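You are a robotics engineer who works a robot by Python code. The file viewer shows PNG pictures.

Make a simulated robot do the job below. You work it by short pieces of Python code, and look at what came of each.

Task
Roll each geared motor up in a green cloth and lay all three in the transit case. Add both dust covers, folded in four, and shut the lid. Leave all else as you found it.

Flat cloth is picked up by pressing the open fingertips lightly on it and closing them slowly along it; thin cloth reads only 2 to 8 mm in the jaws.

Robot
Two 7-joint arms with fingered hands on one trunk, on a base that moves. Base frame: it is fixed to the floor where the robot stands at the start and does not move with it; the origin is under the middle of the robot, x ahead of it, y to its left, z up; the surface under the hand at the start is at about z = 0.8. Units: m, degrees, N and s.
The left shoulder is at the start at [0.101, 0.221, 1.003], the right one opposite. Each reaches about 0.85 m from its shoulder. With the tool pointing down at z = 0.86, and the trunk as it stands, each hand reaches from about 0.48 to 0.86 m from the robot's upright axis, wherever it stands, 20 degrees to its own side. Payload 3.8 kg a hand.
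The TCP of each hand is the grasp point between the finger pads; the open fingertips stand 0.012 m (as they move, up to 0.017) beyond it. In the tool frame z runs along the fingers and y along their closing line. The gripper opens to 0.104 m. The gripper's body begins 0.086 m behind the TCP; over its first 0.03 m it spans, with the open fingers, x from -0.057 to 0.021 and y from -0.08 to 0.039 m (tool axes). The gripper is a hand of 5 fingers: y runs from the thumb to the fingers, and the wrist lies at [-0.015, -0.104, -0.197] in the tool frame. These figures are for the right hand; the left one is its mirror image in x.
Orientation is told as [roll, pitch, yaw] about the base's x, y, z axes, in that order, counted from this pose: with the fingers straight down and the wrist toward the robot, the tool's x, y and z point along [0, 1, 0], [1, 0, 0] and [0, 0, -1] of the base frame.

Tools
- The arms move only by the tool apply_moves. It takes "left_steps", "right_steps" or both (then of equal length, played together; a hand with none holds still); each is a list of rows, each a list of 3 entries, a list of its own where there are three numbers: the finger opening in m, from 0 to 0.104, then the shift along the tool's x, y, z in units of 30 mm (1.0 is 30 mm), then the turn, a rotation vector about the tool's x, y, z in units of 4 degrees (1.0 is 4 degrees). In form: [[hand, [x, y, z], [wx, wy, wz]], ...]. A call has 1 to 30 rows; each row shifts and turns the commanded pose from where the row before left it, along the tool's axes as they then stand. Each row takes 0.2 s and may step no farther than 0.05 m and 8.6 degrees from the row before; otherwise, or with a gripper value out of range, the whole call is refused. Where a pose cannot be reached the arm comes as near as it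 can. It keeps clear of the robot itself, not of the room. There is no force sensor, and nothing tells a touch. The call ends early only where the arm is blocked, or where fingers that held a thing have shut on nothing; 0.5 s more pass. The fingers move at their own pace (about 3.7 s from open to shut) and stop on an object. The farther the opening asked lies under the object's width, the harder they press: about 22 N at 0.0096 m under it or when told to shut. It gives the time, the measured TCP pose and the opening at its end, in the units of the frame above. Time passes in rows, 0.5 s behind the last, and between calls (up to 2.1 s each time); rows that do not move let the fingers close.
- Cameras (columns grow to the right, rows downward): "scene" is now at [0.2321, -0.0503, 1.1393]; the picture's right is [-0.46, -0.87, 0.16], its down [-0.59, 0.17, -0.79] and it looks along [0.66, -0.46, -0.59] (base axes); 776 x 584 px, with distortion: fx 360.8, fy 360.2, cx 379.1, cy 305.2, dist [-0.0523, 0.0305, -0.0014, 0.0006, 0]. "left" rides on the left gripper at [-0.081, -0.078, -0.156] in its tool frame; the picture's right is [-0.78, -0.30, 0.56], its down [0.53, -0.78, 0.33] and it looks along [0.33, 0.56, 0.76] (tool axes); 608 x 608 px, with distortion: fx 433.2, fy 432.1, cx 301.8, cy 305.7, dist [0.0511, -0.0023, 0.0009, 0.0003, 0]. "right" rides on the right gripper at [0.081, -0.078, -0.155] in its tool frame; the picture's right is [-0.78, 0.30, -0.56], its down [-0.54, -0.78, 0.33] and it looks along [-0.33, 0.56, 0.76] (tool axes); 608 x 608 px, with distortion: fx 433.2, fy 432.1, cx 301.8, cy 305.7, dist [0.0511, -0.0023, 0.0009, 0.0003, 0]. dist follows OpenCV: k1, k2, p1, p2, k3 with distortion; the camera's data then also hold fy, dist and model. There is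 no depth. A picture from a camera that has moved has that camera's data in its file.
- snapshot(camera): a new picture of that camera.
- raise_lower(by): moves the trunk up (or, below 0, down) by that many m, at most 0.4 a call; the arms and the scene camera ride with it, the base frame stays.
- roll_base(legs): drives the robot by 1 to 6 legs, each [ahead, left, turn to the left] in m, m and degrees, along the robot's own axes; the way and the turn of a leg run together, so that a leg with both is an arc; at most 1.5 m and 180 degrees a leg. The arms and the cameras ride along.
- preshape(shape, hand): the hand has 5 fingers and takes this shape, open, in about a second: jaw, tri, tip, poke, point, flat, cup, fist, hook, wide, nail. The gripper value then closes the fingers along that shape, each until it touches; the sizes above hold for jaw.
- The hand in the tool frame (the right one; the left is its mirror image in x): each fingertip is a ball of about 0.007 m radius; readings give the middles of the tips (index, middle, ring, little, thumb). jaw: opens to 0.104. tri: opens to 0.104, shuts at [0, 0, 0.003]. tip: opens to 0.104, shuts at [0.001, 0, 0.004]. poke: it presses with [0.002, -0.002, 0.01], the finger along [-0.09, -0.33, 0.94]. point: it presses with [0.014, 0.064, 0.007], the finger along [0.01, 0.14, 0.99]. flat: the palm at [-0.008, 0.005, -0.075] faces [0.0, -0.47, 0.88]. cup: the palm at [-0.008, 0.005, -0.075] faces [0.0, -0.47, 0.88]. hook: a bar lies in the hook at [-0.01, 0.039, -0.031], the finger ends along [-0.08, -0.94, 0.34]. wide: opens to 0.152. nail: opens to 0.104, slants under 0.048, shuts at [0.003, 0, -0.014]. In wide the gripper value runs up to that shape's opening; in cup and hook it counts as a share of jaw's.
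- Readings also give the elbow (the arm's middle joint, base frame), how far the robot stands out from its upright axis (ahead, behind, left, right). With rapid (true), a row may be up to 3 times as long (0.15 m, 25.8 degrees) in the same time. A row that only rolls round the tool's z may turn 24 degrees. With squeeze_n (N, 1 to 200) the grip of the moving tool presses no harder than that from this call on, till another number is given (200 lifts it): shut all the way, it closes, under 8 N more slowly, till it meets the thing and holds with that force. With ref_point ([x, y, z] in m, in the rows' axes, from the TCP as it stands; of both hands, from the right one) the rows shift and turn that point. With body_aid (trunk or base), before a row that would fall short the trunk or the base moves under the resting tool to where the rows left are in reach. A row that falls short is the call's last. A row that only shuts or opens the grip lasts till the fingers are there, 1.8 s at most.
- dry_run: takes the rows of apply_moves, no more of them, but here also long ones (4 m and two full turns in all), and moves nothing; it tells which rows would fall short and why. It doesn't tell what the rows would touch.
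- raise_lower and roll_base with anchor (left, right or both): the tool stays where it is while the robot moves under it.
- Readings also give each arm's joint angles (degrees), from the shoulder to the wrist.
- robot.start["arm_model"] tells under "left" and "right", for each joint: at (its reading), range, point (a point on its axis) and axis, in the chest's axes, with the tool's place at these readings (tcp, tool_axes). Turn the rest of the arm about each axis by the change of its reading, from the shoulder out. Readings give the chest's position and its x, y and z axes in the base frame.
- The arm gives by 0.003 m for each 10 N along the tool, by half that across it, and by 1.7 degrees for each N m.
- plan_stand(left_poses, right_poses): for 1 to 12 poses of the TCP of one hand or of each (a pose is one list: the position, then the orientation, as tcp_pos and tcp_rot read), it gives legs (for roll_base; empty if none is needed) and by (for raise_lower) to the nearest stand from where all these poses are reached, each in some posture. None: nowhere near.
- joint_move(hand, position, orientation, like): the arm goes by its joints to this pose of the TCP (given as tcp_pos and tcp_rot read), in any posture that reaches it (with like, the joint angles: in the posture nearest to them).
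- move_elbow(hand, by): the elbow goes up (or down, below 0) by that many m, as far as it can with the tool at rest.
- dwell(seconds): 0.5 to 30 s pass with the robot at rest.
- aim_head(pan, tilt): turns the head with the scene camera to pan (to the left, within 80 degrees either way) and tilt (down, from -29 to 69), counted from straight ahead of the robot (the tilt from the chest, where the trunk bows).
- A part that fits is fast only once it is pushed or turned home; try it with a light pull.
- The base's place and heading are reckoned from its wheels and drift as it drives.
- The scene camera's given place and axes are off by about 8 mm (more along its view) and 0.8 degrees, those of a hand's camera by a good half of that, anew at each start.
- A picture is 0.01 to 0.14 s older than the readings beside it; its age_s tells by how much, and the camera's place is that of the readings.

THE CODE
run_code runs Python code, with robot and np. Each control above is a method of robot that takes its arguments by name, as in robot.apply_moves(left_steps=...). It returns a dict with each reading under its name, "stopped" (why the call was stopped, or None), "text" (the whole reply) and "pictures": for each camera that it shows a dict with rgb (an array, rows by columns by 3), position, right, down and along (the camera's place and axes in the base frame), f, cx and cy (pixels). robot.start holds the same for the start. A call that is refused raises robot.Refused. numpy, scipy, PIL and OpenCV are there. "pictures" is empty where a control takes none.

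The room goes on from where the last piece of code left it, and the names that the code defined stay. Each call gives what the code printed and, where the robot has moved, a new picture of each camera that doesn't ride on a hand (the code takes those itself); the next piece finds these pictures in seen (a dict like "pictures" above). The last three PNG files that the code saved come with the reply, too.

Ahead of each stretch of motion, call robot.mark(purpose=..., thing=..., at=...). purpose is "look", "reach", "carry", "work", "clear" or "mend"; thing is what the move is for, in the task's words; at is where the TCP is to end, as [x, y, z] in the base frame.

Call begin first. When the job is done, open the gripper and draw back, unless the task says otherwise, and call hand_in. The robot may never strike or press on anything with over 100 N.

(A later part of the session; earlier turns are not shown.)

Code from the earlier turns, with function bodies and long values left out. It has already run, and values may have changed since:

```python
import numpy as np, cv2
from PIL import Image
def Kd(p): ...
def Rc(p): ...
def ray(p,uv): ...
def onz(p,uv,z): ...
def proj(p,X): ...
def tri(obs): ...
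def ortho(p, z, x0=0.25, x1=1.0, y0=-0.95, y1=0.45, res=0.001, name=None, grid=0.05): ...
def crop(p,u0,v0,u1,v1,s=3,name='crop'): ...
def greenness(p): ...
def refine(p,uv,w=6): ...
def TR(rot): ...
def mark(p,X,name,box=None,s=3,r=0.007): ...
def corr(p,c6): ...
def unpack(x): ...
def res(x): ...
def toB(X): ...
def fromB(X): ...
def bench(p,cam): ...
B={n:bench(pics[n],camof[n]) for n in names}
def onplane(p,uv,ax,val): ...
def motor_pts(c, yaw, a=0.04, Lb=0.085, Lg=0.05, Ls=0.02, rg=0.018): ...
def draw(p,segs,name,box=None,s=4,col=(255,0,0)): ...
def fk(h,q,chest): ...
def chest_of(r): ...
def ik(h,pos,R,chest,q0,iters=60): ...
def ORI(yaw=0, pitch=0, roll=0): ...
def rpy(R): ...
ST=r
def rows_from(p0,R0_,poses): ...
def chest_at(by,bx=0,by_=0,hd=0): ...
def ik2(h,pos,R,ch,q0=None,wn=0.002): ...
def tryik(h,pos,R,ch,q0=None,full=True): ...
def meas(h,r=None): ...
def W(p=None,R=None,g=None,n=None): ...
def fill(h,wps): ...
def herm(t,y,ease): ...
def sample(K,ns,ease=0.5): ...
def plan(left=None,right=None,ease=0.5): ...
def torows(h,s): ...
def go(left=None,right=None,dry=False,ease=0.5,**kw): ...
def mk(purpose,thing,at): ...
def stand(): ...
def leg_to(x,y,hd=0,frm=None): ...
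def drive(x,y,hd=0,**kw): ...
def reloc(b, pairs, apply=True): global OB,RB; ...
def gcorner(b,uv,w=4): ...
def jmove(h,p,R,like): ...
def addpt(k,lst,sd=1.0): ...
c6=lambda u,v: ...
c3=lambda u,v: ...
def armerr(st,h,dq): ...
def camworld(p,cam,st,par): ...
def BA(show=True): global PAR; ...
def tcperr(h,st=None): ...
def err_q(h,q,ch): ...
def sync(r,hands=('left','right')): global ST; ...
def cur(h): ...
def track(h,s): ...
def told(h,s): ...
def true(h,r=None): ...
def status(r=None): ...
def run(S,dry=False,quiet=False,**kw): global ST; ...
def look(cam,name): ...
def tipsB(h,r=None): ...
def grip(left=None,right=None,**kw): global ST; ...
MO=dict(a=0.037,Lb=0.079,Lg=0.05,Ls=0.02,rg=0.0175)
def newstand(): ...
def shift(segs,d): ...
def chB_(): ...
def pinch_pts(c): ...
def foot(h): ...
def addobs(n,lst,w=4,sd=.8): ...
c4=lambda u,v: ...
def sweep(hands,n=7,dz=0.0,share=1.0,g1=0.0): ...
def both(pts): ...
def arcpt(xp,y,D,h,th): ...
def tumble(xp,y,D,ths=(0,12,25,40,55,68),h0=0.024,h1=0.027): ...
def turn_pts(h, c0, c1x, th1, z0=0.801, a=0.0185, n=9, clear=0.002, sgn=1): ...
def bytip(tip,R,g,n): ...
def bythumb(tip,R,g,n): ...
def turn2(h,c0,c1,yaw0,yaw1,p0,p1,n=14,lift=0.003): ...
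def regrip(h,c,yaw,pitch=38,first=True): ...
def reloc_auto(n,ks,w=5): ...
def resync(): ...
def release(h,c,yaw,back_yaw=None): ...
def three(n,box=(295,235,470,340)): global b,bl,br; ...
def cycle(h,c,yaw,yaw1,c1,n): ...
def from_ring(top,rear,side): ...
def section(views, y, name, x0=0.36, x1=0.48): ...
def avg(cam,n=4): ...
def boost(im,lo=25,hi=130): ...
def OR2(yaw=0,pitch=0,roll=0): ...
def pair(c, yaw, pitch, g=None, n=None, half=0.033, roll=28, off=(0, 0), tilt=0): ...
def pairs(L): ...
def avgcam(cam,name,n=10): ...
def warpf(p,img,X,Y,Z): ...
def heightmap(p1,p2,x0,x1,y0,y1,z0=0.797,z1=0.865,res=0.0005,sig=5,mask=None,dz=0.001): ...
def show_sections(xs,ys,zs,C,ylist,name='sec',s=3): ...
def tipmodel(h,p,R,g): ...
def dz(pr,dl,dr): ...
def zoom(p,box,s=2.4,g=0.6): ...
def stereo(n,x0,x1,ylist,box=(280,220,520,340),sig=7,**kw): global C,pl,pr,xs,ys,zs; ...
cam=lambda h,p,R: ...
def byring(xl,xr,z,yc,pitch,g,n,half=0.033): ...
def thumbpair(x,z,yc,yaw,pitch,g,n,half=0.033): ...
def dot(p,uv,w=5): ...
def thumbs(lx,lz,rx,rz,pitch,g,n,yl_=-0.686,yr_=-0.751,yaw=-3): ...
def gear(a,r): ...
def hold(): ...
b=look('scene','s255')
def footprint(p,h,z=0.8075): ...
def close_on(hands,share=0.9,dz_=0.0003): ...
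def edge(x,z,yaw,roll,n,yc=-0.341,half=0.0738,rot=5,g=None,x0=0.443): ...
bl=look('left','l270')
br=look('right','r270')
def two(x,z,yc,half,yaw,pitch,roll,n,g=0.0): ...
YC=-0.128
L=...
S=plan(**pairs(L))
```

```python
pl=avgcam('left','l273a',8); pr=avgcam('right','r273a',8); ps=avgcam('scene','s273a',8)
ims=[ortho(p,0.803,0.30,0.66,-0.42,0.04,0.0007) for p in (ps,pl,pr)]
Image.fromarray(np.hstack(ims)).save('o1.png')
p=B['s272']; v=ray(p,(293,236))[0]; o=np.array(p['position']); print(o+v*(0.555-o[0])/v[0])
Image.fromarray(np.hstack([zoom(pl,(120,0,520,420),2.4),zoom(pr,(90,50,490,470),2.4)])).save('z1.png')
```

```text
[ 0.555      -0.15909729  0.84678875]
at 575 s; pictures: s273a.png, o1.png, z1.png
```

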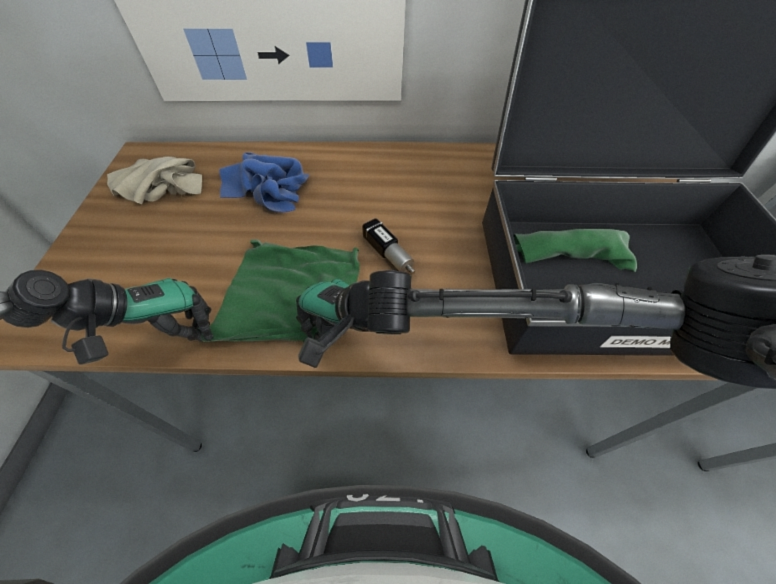

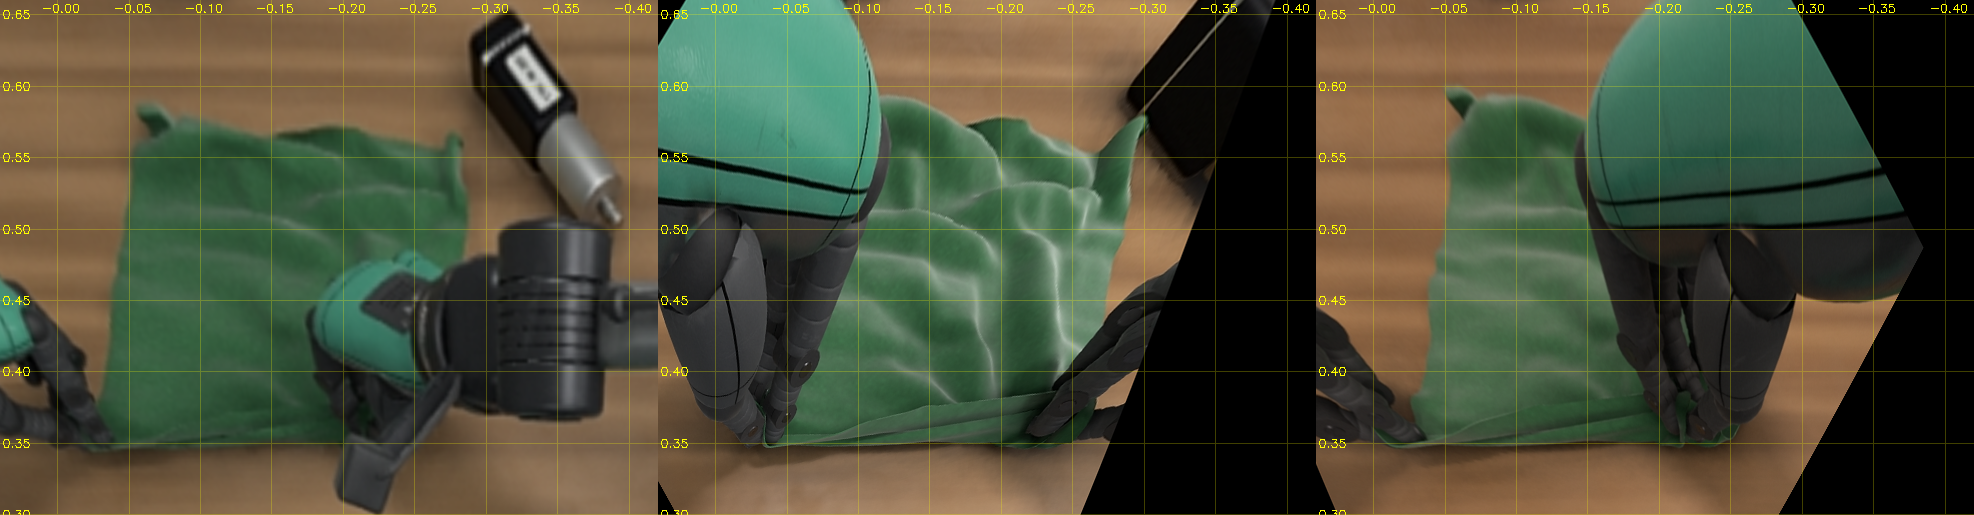

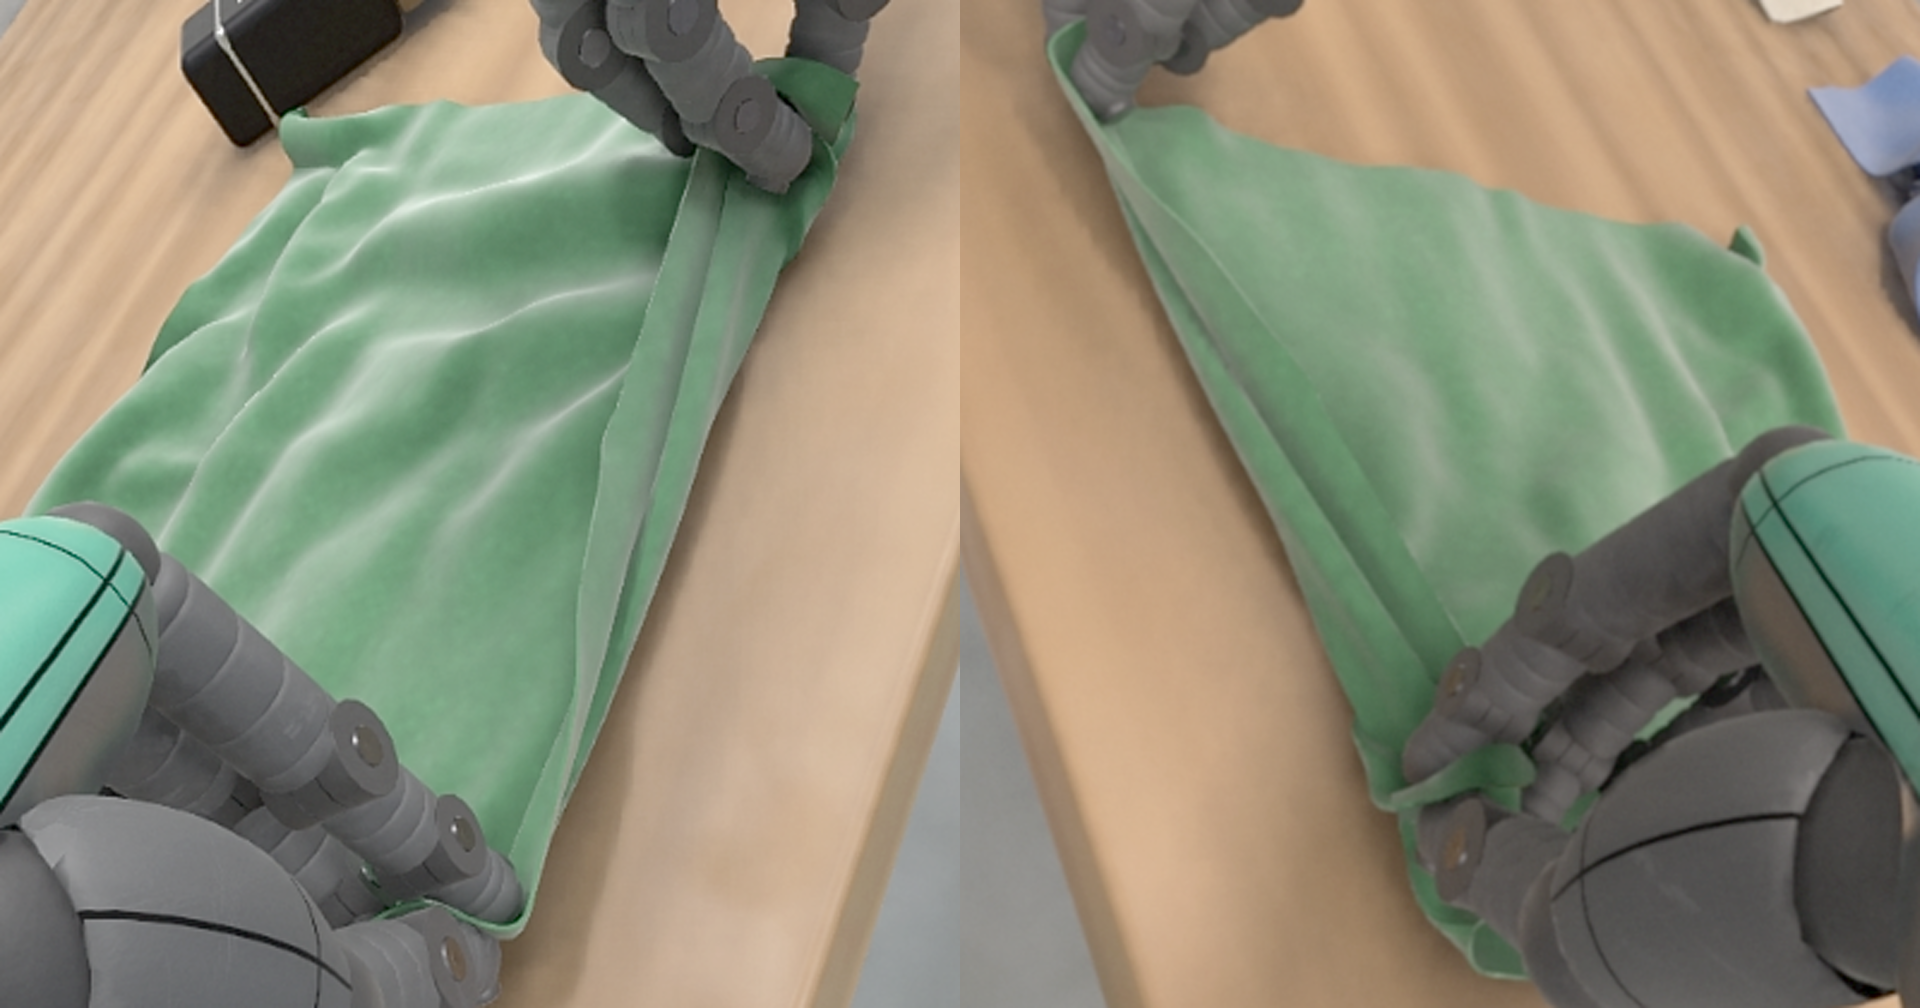

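```python
ring=onz(ps,[(366.5,229.2),(381.5,222.2)],0.8365); tip=onz(ps,(412.8,270.3),0.818); lab=onz(ps,[(374,229.3),(380.7,226),(392,237.5),(385,241.5)],0.8367)
print(ring.round(4),np.linalg.norm(ring[0]-ring[1]),tip.round(4),lab.mean(0).round(4))
u=(tip-ring.mean(0))[:2]; print(np.linalg.norm(u)); u/=np.linalg.norm(u); ya=np.degrees(np.arctan2(u[1],u[0])); print(ya)
rearA=ring.mean(0)[:2]-u*0.02
draw(ps,motor_pts(rearA,np.radians(ya),**MO),'d0',(340,200,440,290),8); draw(pl,motor_pts(rearA,np.radians(ya),**MO),'d1',(150,0,350,120),4)
GA=np.r_[rearA+u*0.058,0.8215]; print(GA)
print([j['range'] for j in robot.start['arm_model']['right']['joints']] if 'joints' in robot.start['arm_model']['right'] else robot.start['arm_model']['right'])
ch=chB_()
for yaw,pitch,roll in ((ya+90,0,0),(ya+90,10,0),(ya+90,0,15),(ya+90,0,-15),(ya+270,0,0),(ya+270,0,-20)):
    print(round(yaw),pitch,roll,tryik('right',GA,ORI(yaw,pitch,roll),ch,ST['right_joint angles']))
for pitch,roll in ((0,0),(10,0),(0,15),(0,-15)): print('place',pitch,roll,tryik('right',[0.476,-0.14,0.8225],ORI(0,pitch,roll),ch,ST['right_joint angles']))
```

```text
[[ 0.5848 -0.3005  0.8365]
 [ 0.6052 -0.3303  0.8365]] 0.036067347717242536 [ 0.4953 -0.3911  0.818 ] [ 0.5731 -0.3334  0.8367]
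0.12520314556970782
-142.77882448325897
[ 0.5647653  -0.33839254  0.8215    ]
{'at': [35.83, 105.46, 25.67, 132.66, 103.86, -84.16, 47.9], 'range': [[-66.0, 170.0], [-23.0, 147.0], [-147.0, 147.0], [2.0, 144.0], [-164.0, 164.0], [-115.0, 115.0], [-172.0, 172.0]], 'point': [[0.0396, -0.152, 0.0002], [0.0396, -0.2211, 0.0002], [0.0259, -0.3055, 0.0191], [0.0084, -0.4991, 0.0889], [0.0634, -0.4403, 0.1625], [0.1667, -0.2757, 0.2719], [0.2122, -0.2761, 0.2409]], 'axis': [[0.0, -1.0, 0.0], [-0.8106, 0.0, -0.5856], [-0.1561, -0.9638, 0.2161], [-0.8598, 0.2403, 0.4505], [0.4633, 0.738, 0.4906], [0.4143, -0.6697, 0.6163], [0.8265, -0.0068, -0.563]], 'slides': [False, False, False, False, False, False, False], 'tcp': [0.3291, -0.2622, 0.1186], 'tool_axes': [[0.0051, 1.0, -0.0046], [0.947, -0.0034, 0.3212], [0.3212, -0.006, -0.947]]}
-53 0 0 OK  m  9 q[ 69 -14 -81  27  28 -81 103] elb[ 0.24 -0.46  1.12]
-53 10 0 OK  m  3 q[ 66 -20 -80  20  15 -82 107] elb[ 0.22 -0.43  1.11]
-53 0 15 OK  m 24 q[ 57   1 -71  57  11 -82 115] elb[ 0.23 -0.53  1.06]
-53 0 -15 NO  m  1 q[ 72 -22 -89  12  39 -81  92] elb[ 0.23 -0.42  1.13]
127 0 0 NO  m  9 q[  77   -6 -107   11  136  -75 -118] elb[ 0.26 -0.5   1.14]
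127 0 -20 NO  m  9 q[  75   -3 -103   11  -38   70   46] elb[ 0.26 -0.51  1.13]
place 0 0 OK  m  5 q[ 62 -18 -85  47  22 -68  77] elb[ 0.22 -0.44  1.09]
place 10 0 OK  m  8 q[ 57 -15 -84  54   5 -70  83] elb[ 0.21 -0.45  1.07]
place 0 15 OK  m 17 q[ 58  -6 -81  61  20 -59  84] elb[ 0.22 -0.49  1.07]
place 0 -15 NO  m  1 q[ 64 -22 -90  43  22 -74  72] elb[ 0.21 -0.42  1.1 ]
at 575 s; pictures: d0.png, d1.png
```

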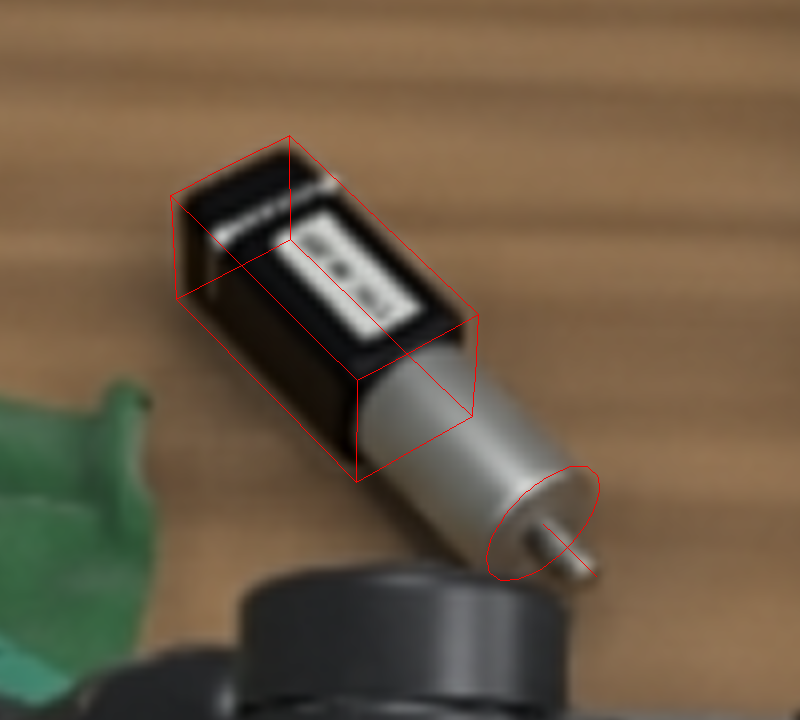

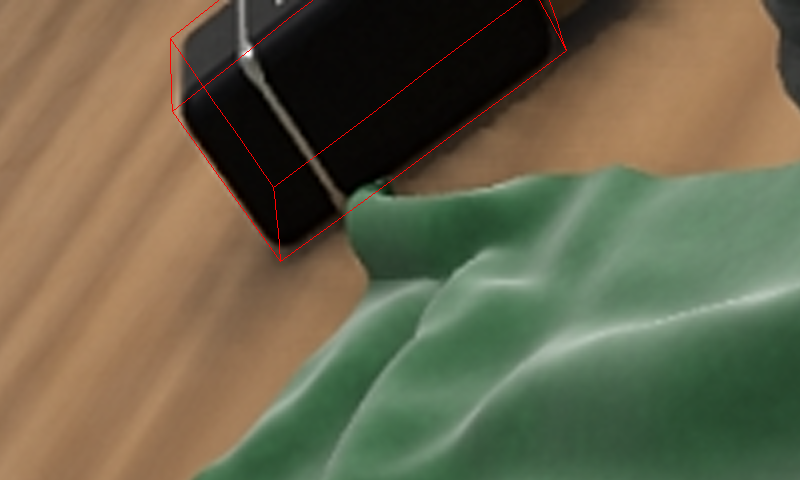

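```python
GA=np.r_[rearA+u*0.055,0.8212]; RGA=ORI(ya+90,2,15)
mk('mend','geared motor',GA)
pr_,Rr=cur('right')
S=plan(right=[W(pr_+[0,0,0.002],Rr,0.024,3),W(pr_+[0.0,-0.004,0.04],ORI(42,5,8),0.034,3),W([0.45,-0.29,0.905],ORI(0,4,13),0.052,6),W(GA+[-0.004,0,0.062],RGA,0.062,7),W(GA+[0,0,0.036],RGA,0.062,2)])
assert run(S,dry=True); run(S); three(274,(130,180,430,380))
draw(br,motor_pts(rearA,np.radians(ya),**MO),'d1',None,1); print(tipsB('right').round(4))
```

```text
21 rows: every row is in reach
left B [ 0.3512 -0.0271  0.819 ] lag [-0.9 -0.1  0. ] ang 0.1 w 0.0 q [ 53  84 -85 104 121 -26 -56] elb [0.03 0.17 1.19]
right B [ 0.5677 -0.3368  0.8569] lag [ 0.5 -0.4 -0.2] ang 0.1 w 0.0614 q [ 62   4 -75  61  15 -86 116] elb [ 0.24 -0.54  1.08]
t 580.6 stopped None
[[ 0.595  -0.3621  0.8566]
 [ 0.5836 -0.3732  0.8516]
 [ 0.5691 -0.3835  0.8501]
 [ 0.5555 -0.3956  0.8588]
 [ 0.5448 -0.3045  0.8529]]
at 581 s; pictures: scene, c0.png, c1.png, d1.png
```

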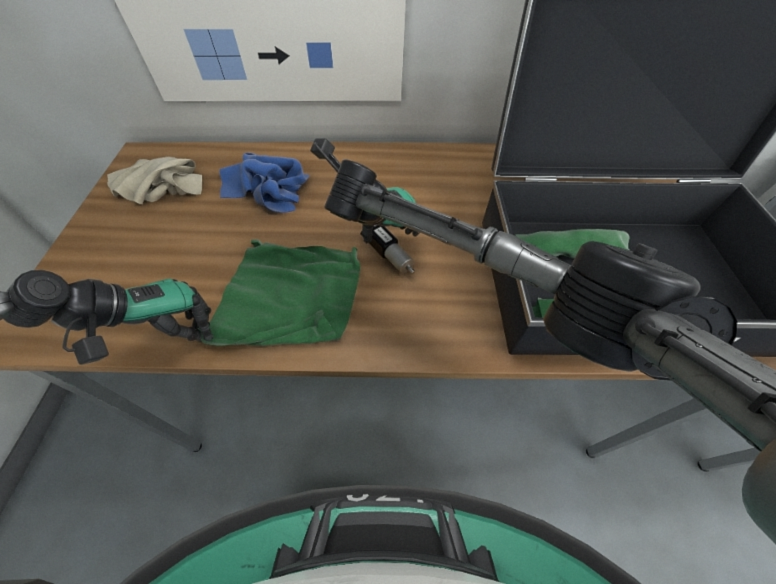

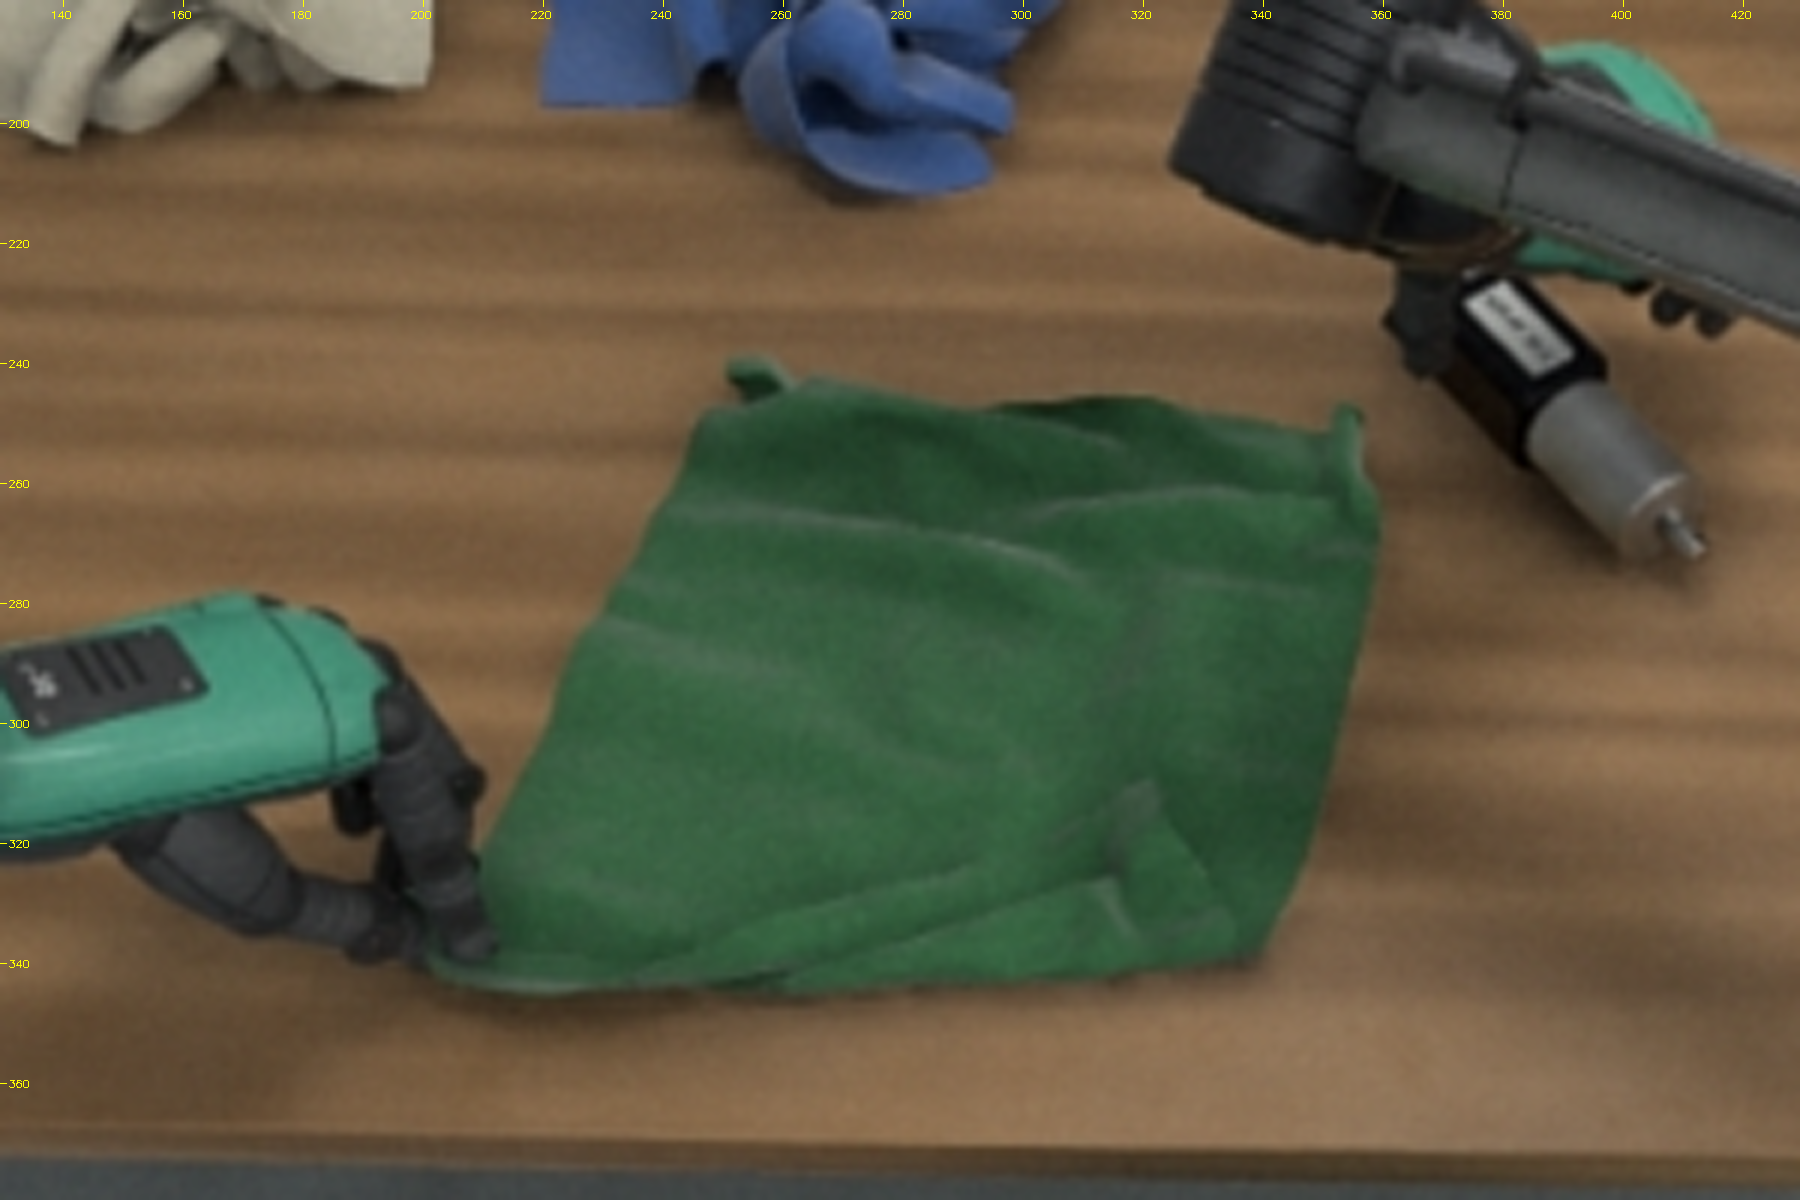

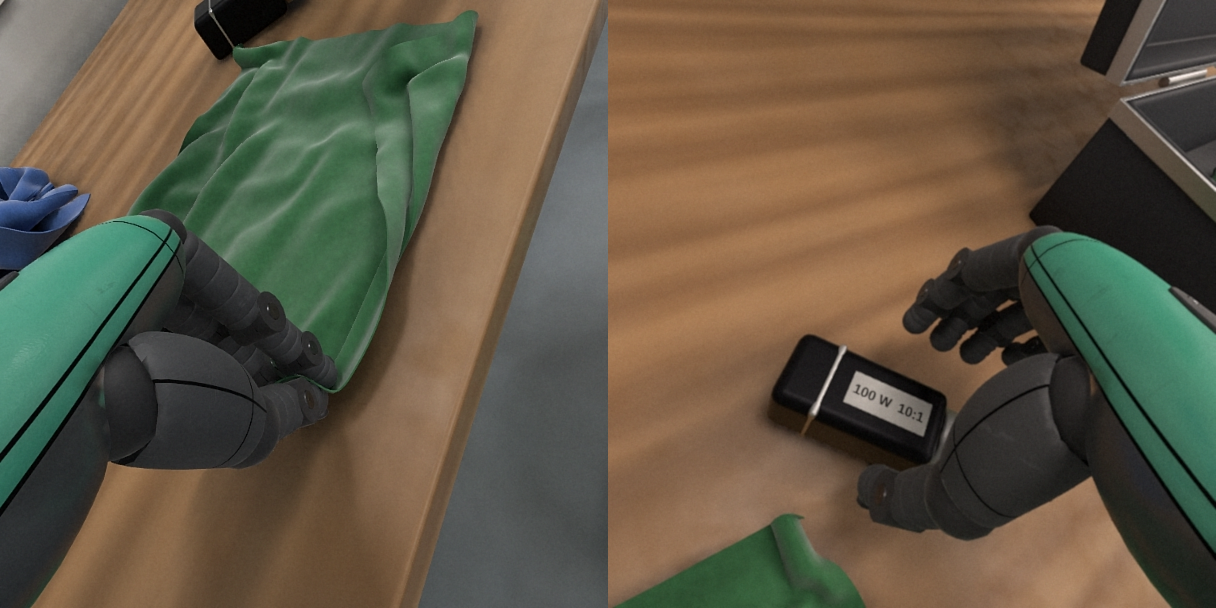

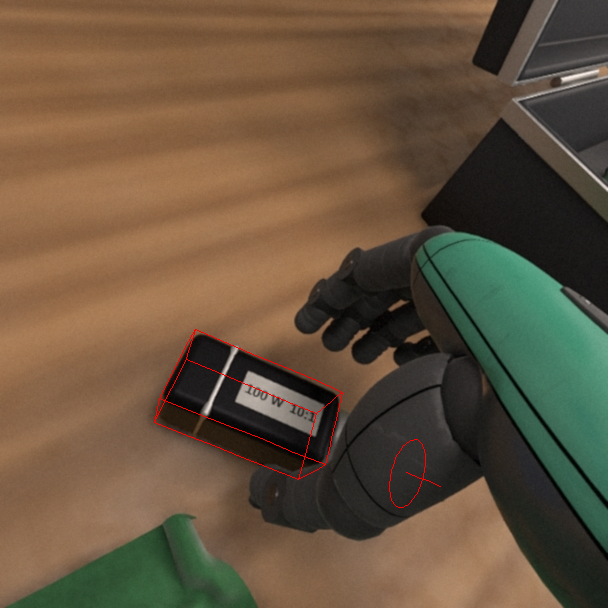

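```python
go(right=[W(GA,RGA,0.058,5)],quiet=True); grip(right=0.02); print(tipsB('right').round(4))
assert 0.028<ST['right_width']<0.04
PA2=np.array([0.478,-0.150,0.8235]); RPA=ORI(-5,2,15)
mk('carry','geared motor',PA2)
S=plan(right=[W(GA+[0,0.002,0.022],RGA,None,4),W([0.53,-0.26,0.865],ORI(-30,2,15),None,6),W(PA2+[0.002,-0.004,0.024],RPA,None,6)])
assert run(S,dry=True); run(S); three(275,(130,180,430,380))
```

```text
left B [ 0.3512 -0.0273  0.8189] lag [-0.9 -0.3 -0.1] ang 0.1 w 0.0 q [ 53  84 -85 104 121 -26 -56] elb [0.03 0.17 1.19]
right B [ 0.568  -0.3378  0.8202] lag [ 0.8 -1.3 -1. ] ang 0.3 w 0.031 q [ 60   1 -76  55  13 -81 118] elb [ 0.24 -0.53  1.07]
t 583.9 stopped None
[[ 0.5863 -0.3511  0.8194]
 [ 0.5744 -0.361   0.8151]
 [ 0.5592 -0.3715  0.8135]
 [ 0.5434 -0.3797  0.8216]
 [ 0.5541 -0.3162  0.8167]]
16 rows: every row is in reach
left B [ 0.3515 -0.0269  0.8186] lag [-0.5  0.  -0.4] ang 0.1 w 0.0 q [ 53  84 -85 104 121 -26 -56] elb [0.03 0.17 1.19]
right B [ 0.4807 -0.155   0.8462] lag [ 1.  -1.2 -1. ] ang 0.3 w 0.0284 q [ 64  -2 -88  68  22 -64  94] elb [ 0.24 -0.51  1.09]
t 587.6 stopped None
at 588 s; pictures: scene, s275.png, c0.png, c1.png
```

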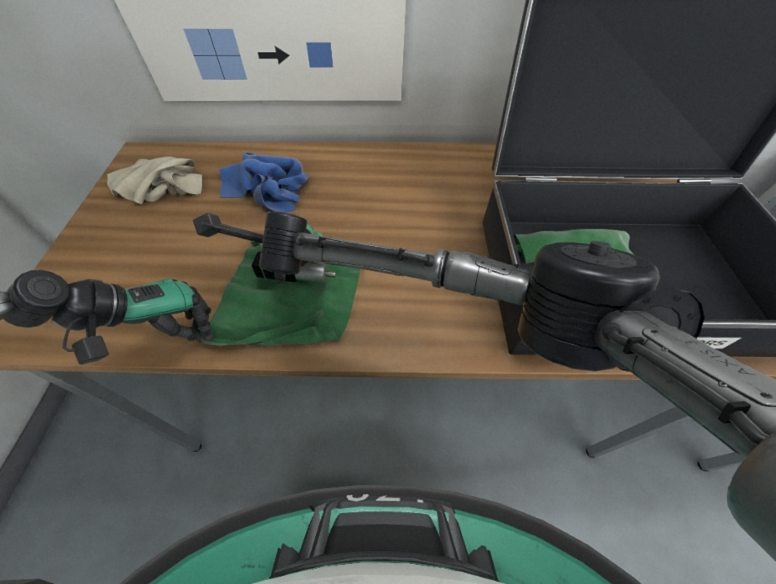

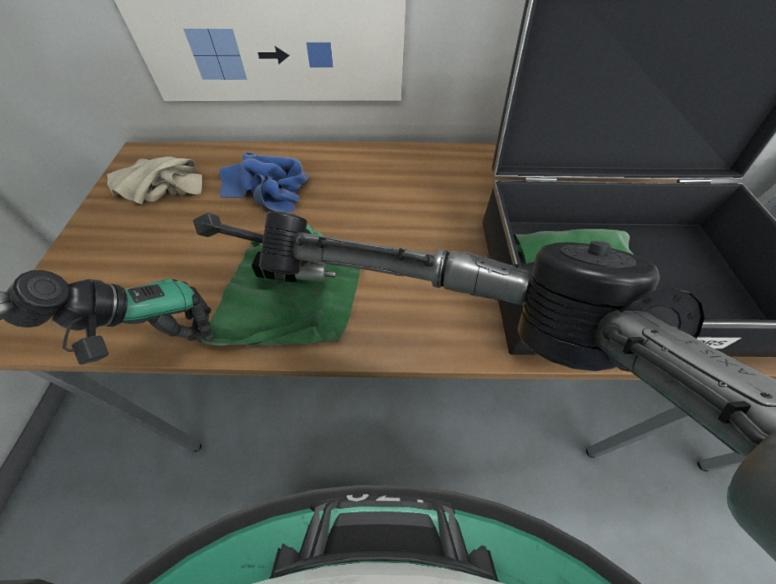

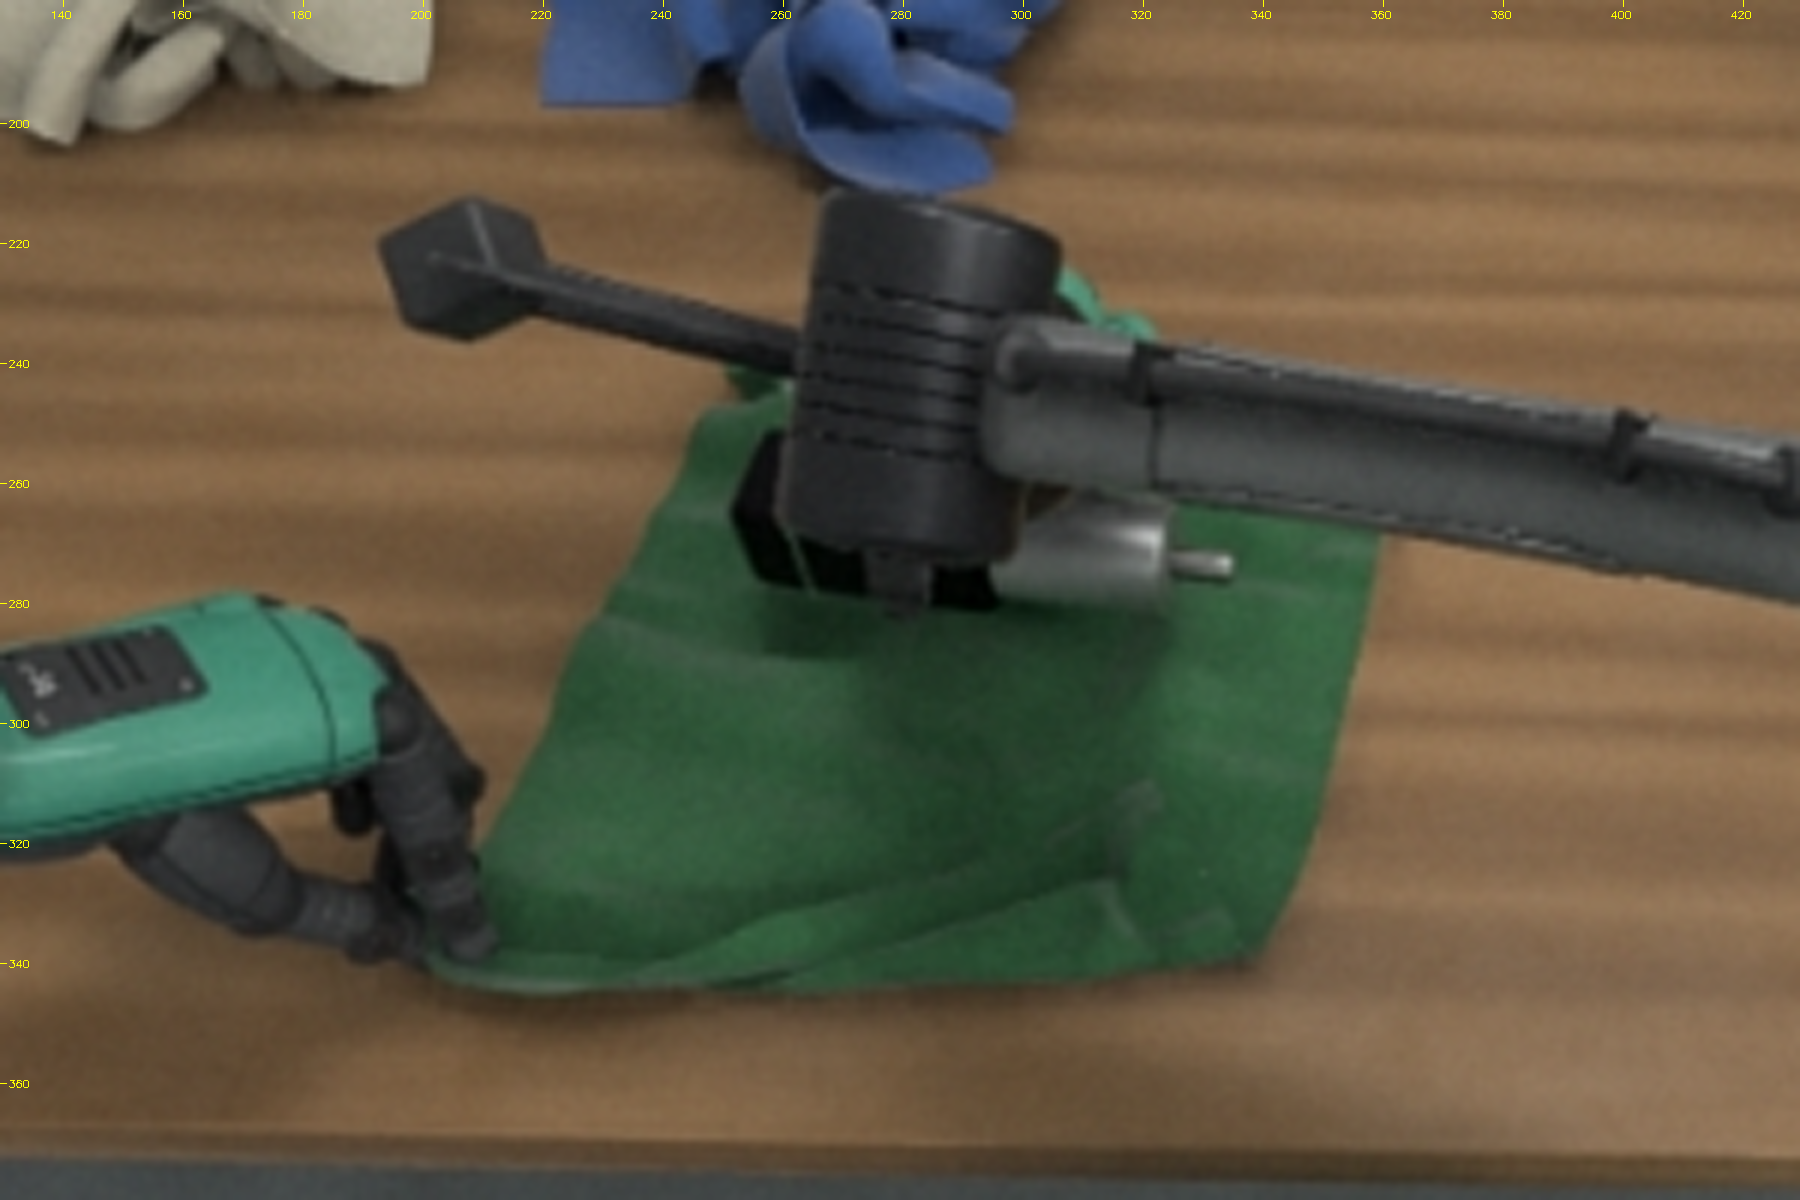

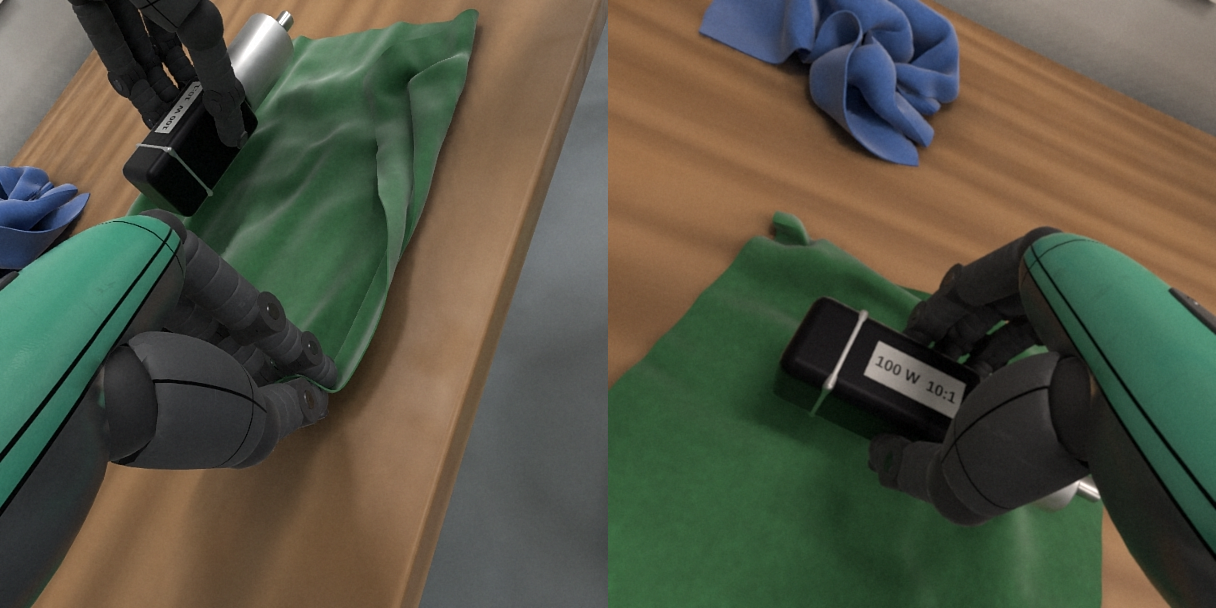

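```python
PA2=np.array([0.478,-0.147,0.8222]); RPA=ORI(-4,2,15)
mk('carry','geared motor',PA2)
go(right=[W(PA2,RPA,None,5)])
mk('reach','green cloth',[0.37,-0.225,0.86])
S=plan(right=[W(PA2,RPA,0.052,4),W(PA2+[0,-0.002,0.042],RPA,0.054,4),W([0.425,-0.20,0.885],ORI(35,2,8),0.046,5),W([0.375,-0.228,0.862],ORI(72,1,0),0.041,6)])
assert run(S,dry=True); run(S)
stereo(276,0.32,0.44,[-0.17,-0.185,-0.20,-0.215,-0.23,-0.245],box=(130,180,430,380),z1=0.835)
```

```text
left B [ 0.3515 -0.0269  0.8186] lag [-0.5  0.  -0.4] ang 0.1 w 0.0 q [ 53  84 -85 104 121 -26 -56] elb [0.03 0.17 1.19]
right B [ 0.4789 -0.1476  0.8213] lag [ 1.  -0.8 -0.7] ang 0.2 w 0.0284 q [ 62  -5 -89  63  20 -60  94] elb [ 0.23 -0.5   1.08]
t 589.0 stopped None
19 rows: every row is in reach
left B [ 0.3512 -0.0272  0.819 ] lag [-0.9 -0.2  0. ] ang 0.1 w 0.0 q [ 53  84 -85 104 121 -26 -56] elb [0.03 0.17 1.19]
right B [ 0.376  -0.2283  0.8613] lag [ 1.2 -0.4 -0.4] ang 0.1 w 0.0413 q [  78   22 -101   94   70  -37    7] elb [ 0.26 -0.64  1.15]
t 594.2 stopped None
at 594 s; pictures: scene, c0.png, c1.png, sec.png
```

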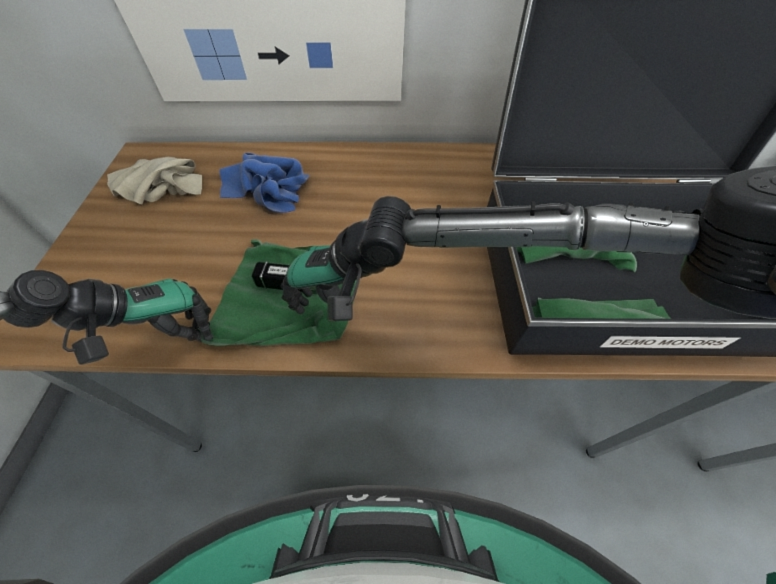

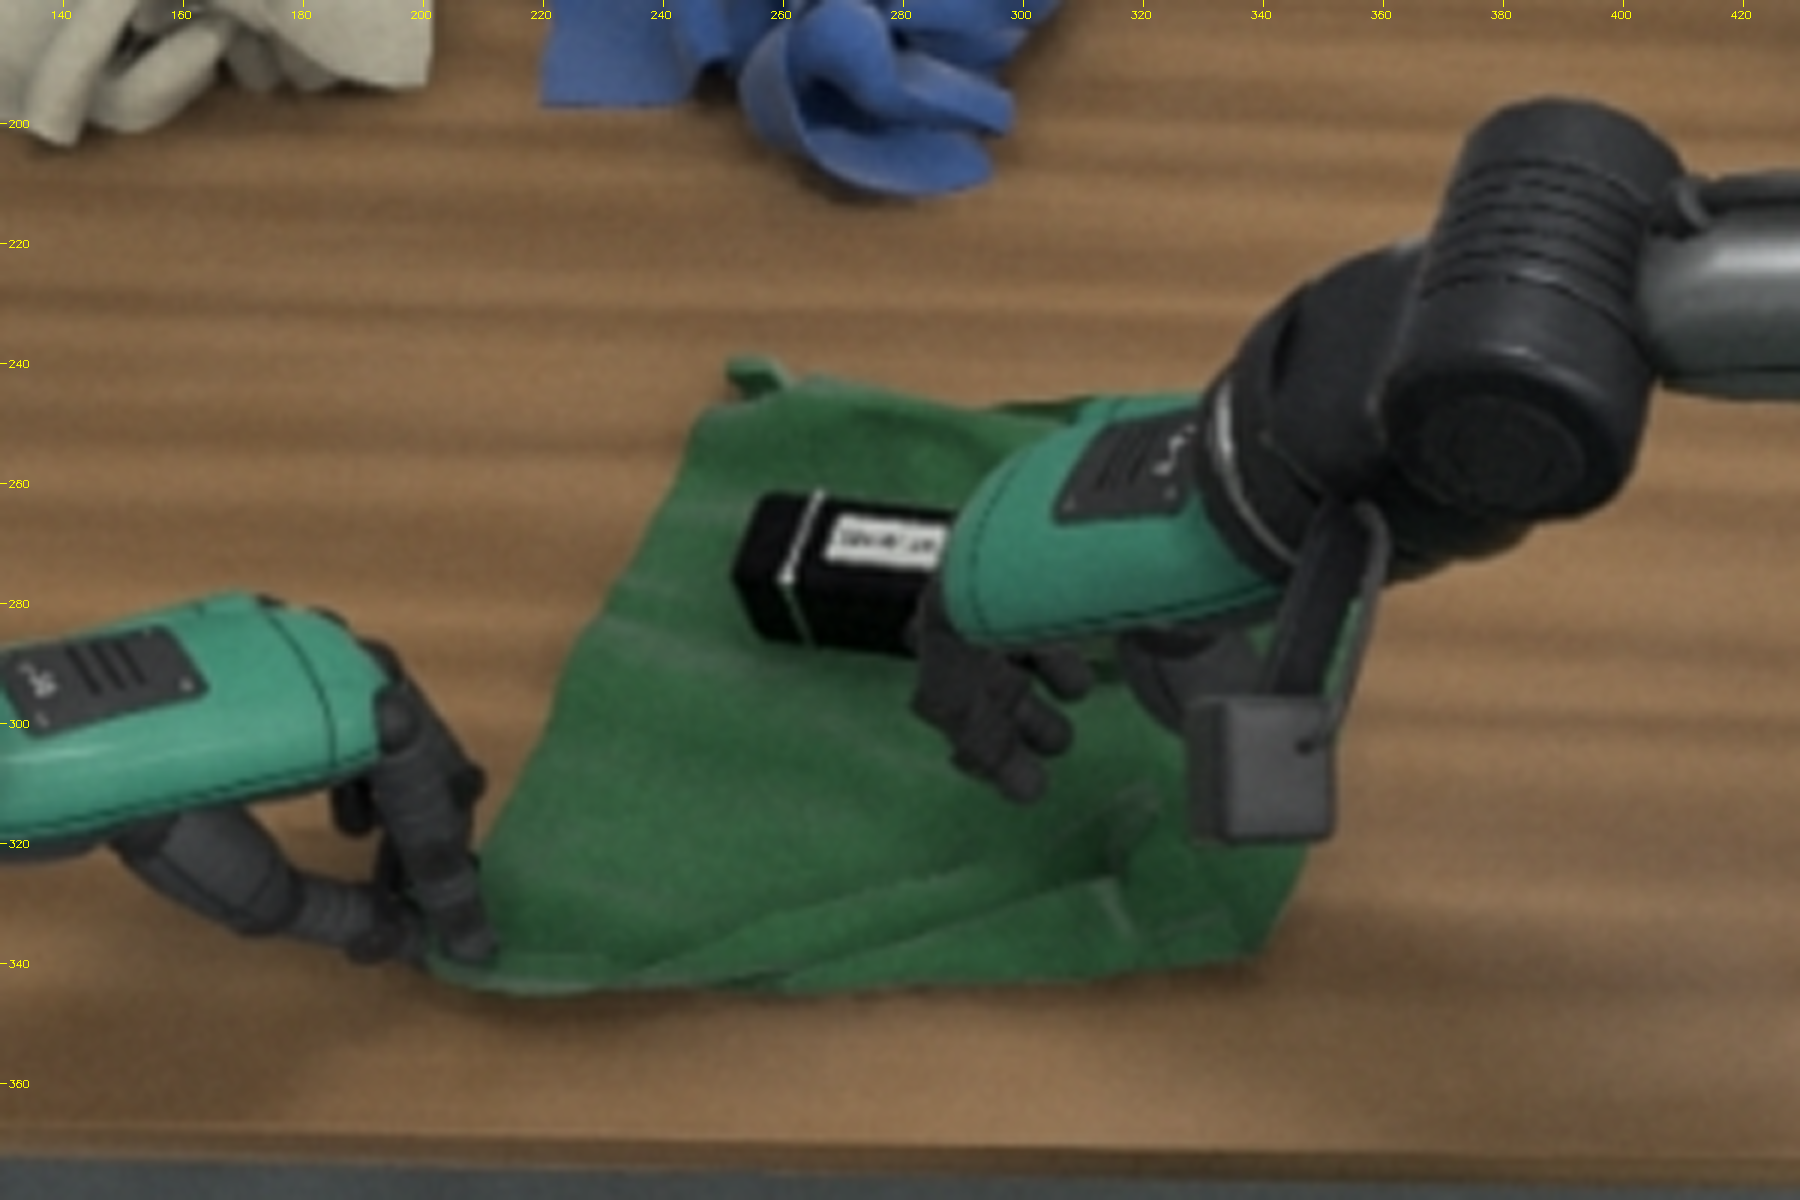

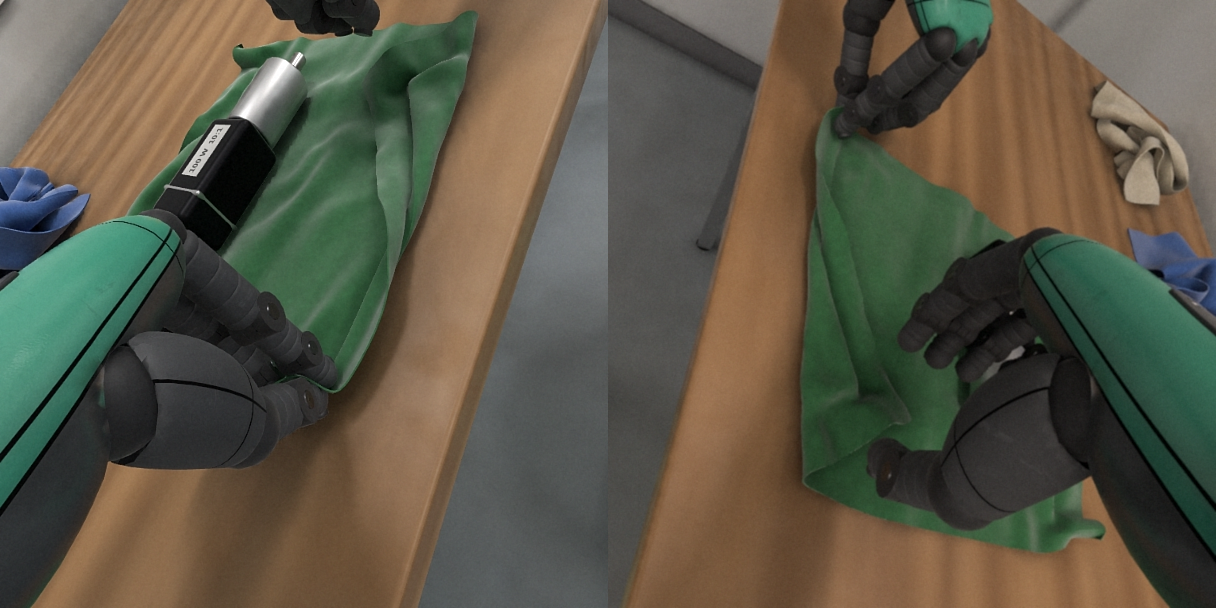

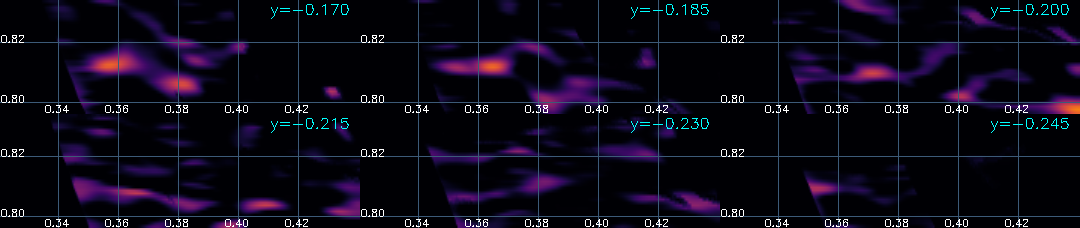

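```python
ringA,e=tri([(b,(261,275.5)),(bl,(167,187))]); print(ringA,e, tri([(b,(266,261.3)),(bl,(150,200))]))
PR=np.array([0.3615,-0.2285,0.8110]); OR_=ORI(85,1.1)
mk('reach','green cloth',PR)
S=plan(right=[W(PR+[0.002,0,0.016],OR_,0.041,4),W(PR,OR_,0.041,4)]); assert run(S,dry=True); run(S); print(tipsB('right').round(4))
close_on(['right']); three(277,(130,180,430,380))
```

```text
[ 0.4676 -0.1086  0.8444] [array([-2.5, -3.9]), array([15.1,  0.5])] (array([ 0.5084, -0.1085,  0.8316]), [array([-1.4, -2.1]), array([7.6, 0.2])])
8 rows: every row is in reach
left B [ 0.351  -0.0272  0.8191] lag [-1.1 -0.3  0.1] ang 0.1 w 0.0 q [ 53  84 -85 104 121 -26 -55] elb [0.03 0.17 1.19]
right B [ 0.3626 -0.2294  0.8126] lag [ 1.3 -1.   1.8] ang 0.1 w 0.0419 q [  74   20 -103   86   85  -33  -22] elb [ 0.25 -0.63  1.12]
t 596.3 stopped None
[[ 0.3586 -0.2011  0.8089]
 [ 0.3763 -0.203   0.8088]
 [ 0.3913 -0.2039  0.8127]
 [ 0.4069 -0.2034  0.8247]
 [ 0.36   -0.2573  0.8102]]
left B [ 0.3512 -0.0273  0.819 ] lag [-0.9 -0.3  0. ] ang 0.1 w 0.0 q [ 53  84 -85 104 121 -26 -55] elb [0.03 0.17 1.19]
right B [ 0.3639 -0.219   0.8118] lag [ 1.8 -0.9  1. ] ang 0.1 w 0.005 q [  73   18 -103   85   85  -34  -22] elb [ 0.26 -0.62  1.12]
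t 599.1 stopped None
right [[0.0078, 0.0108, 0.0037], [-0.0113, 0.0082, 0.0028], [0.0013, -0.0017, 0.0001]]
at 599 s; pictures: scene, s277.png, c0.png, c1.png
```

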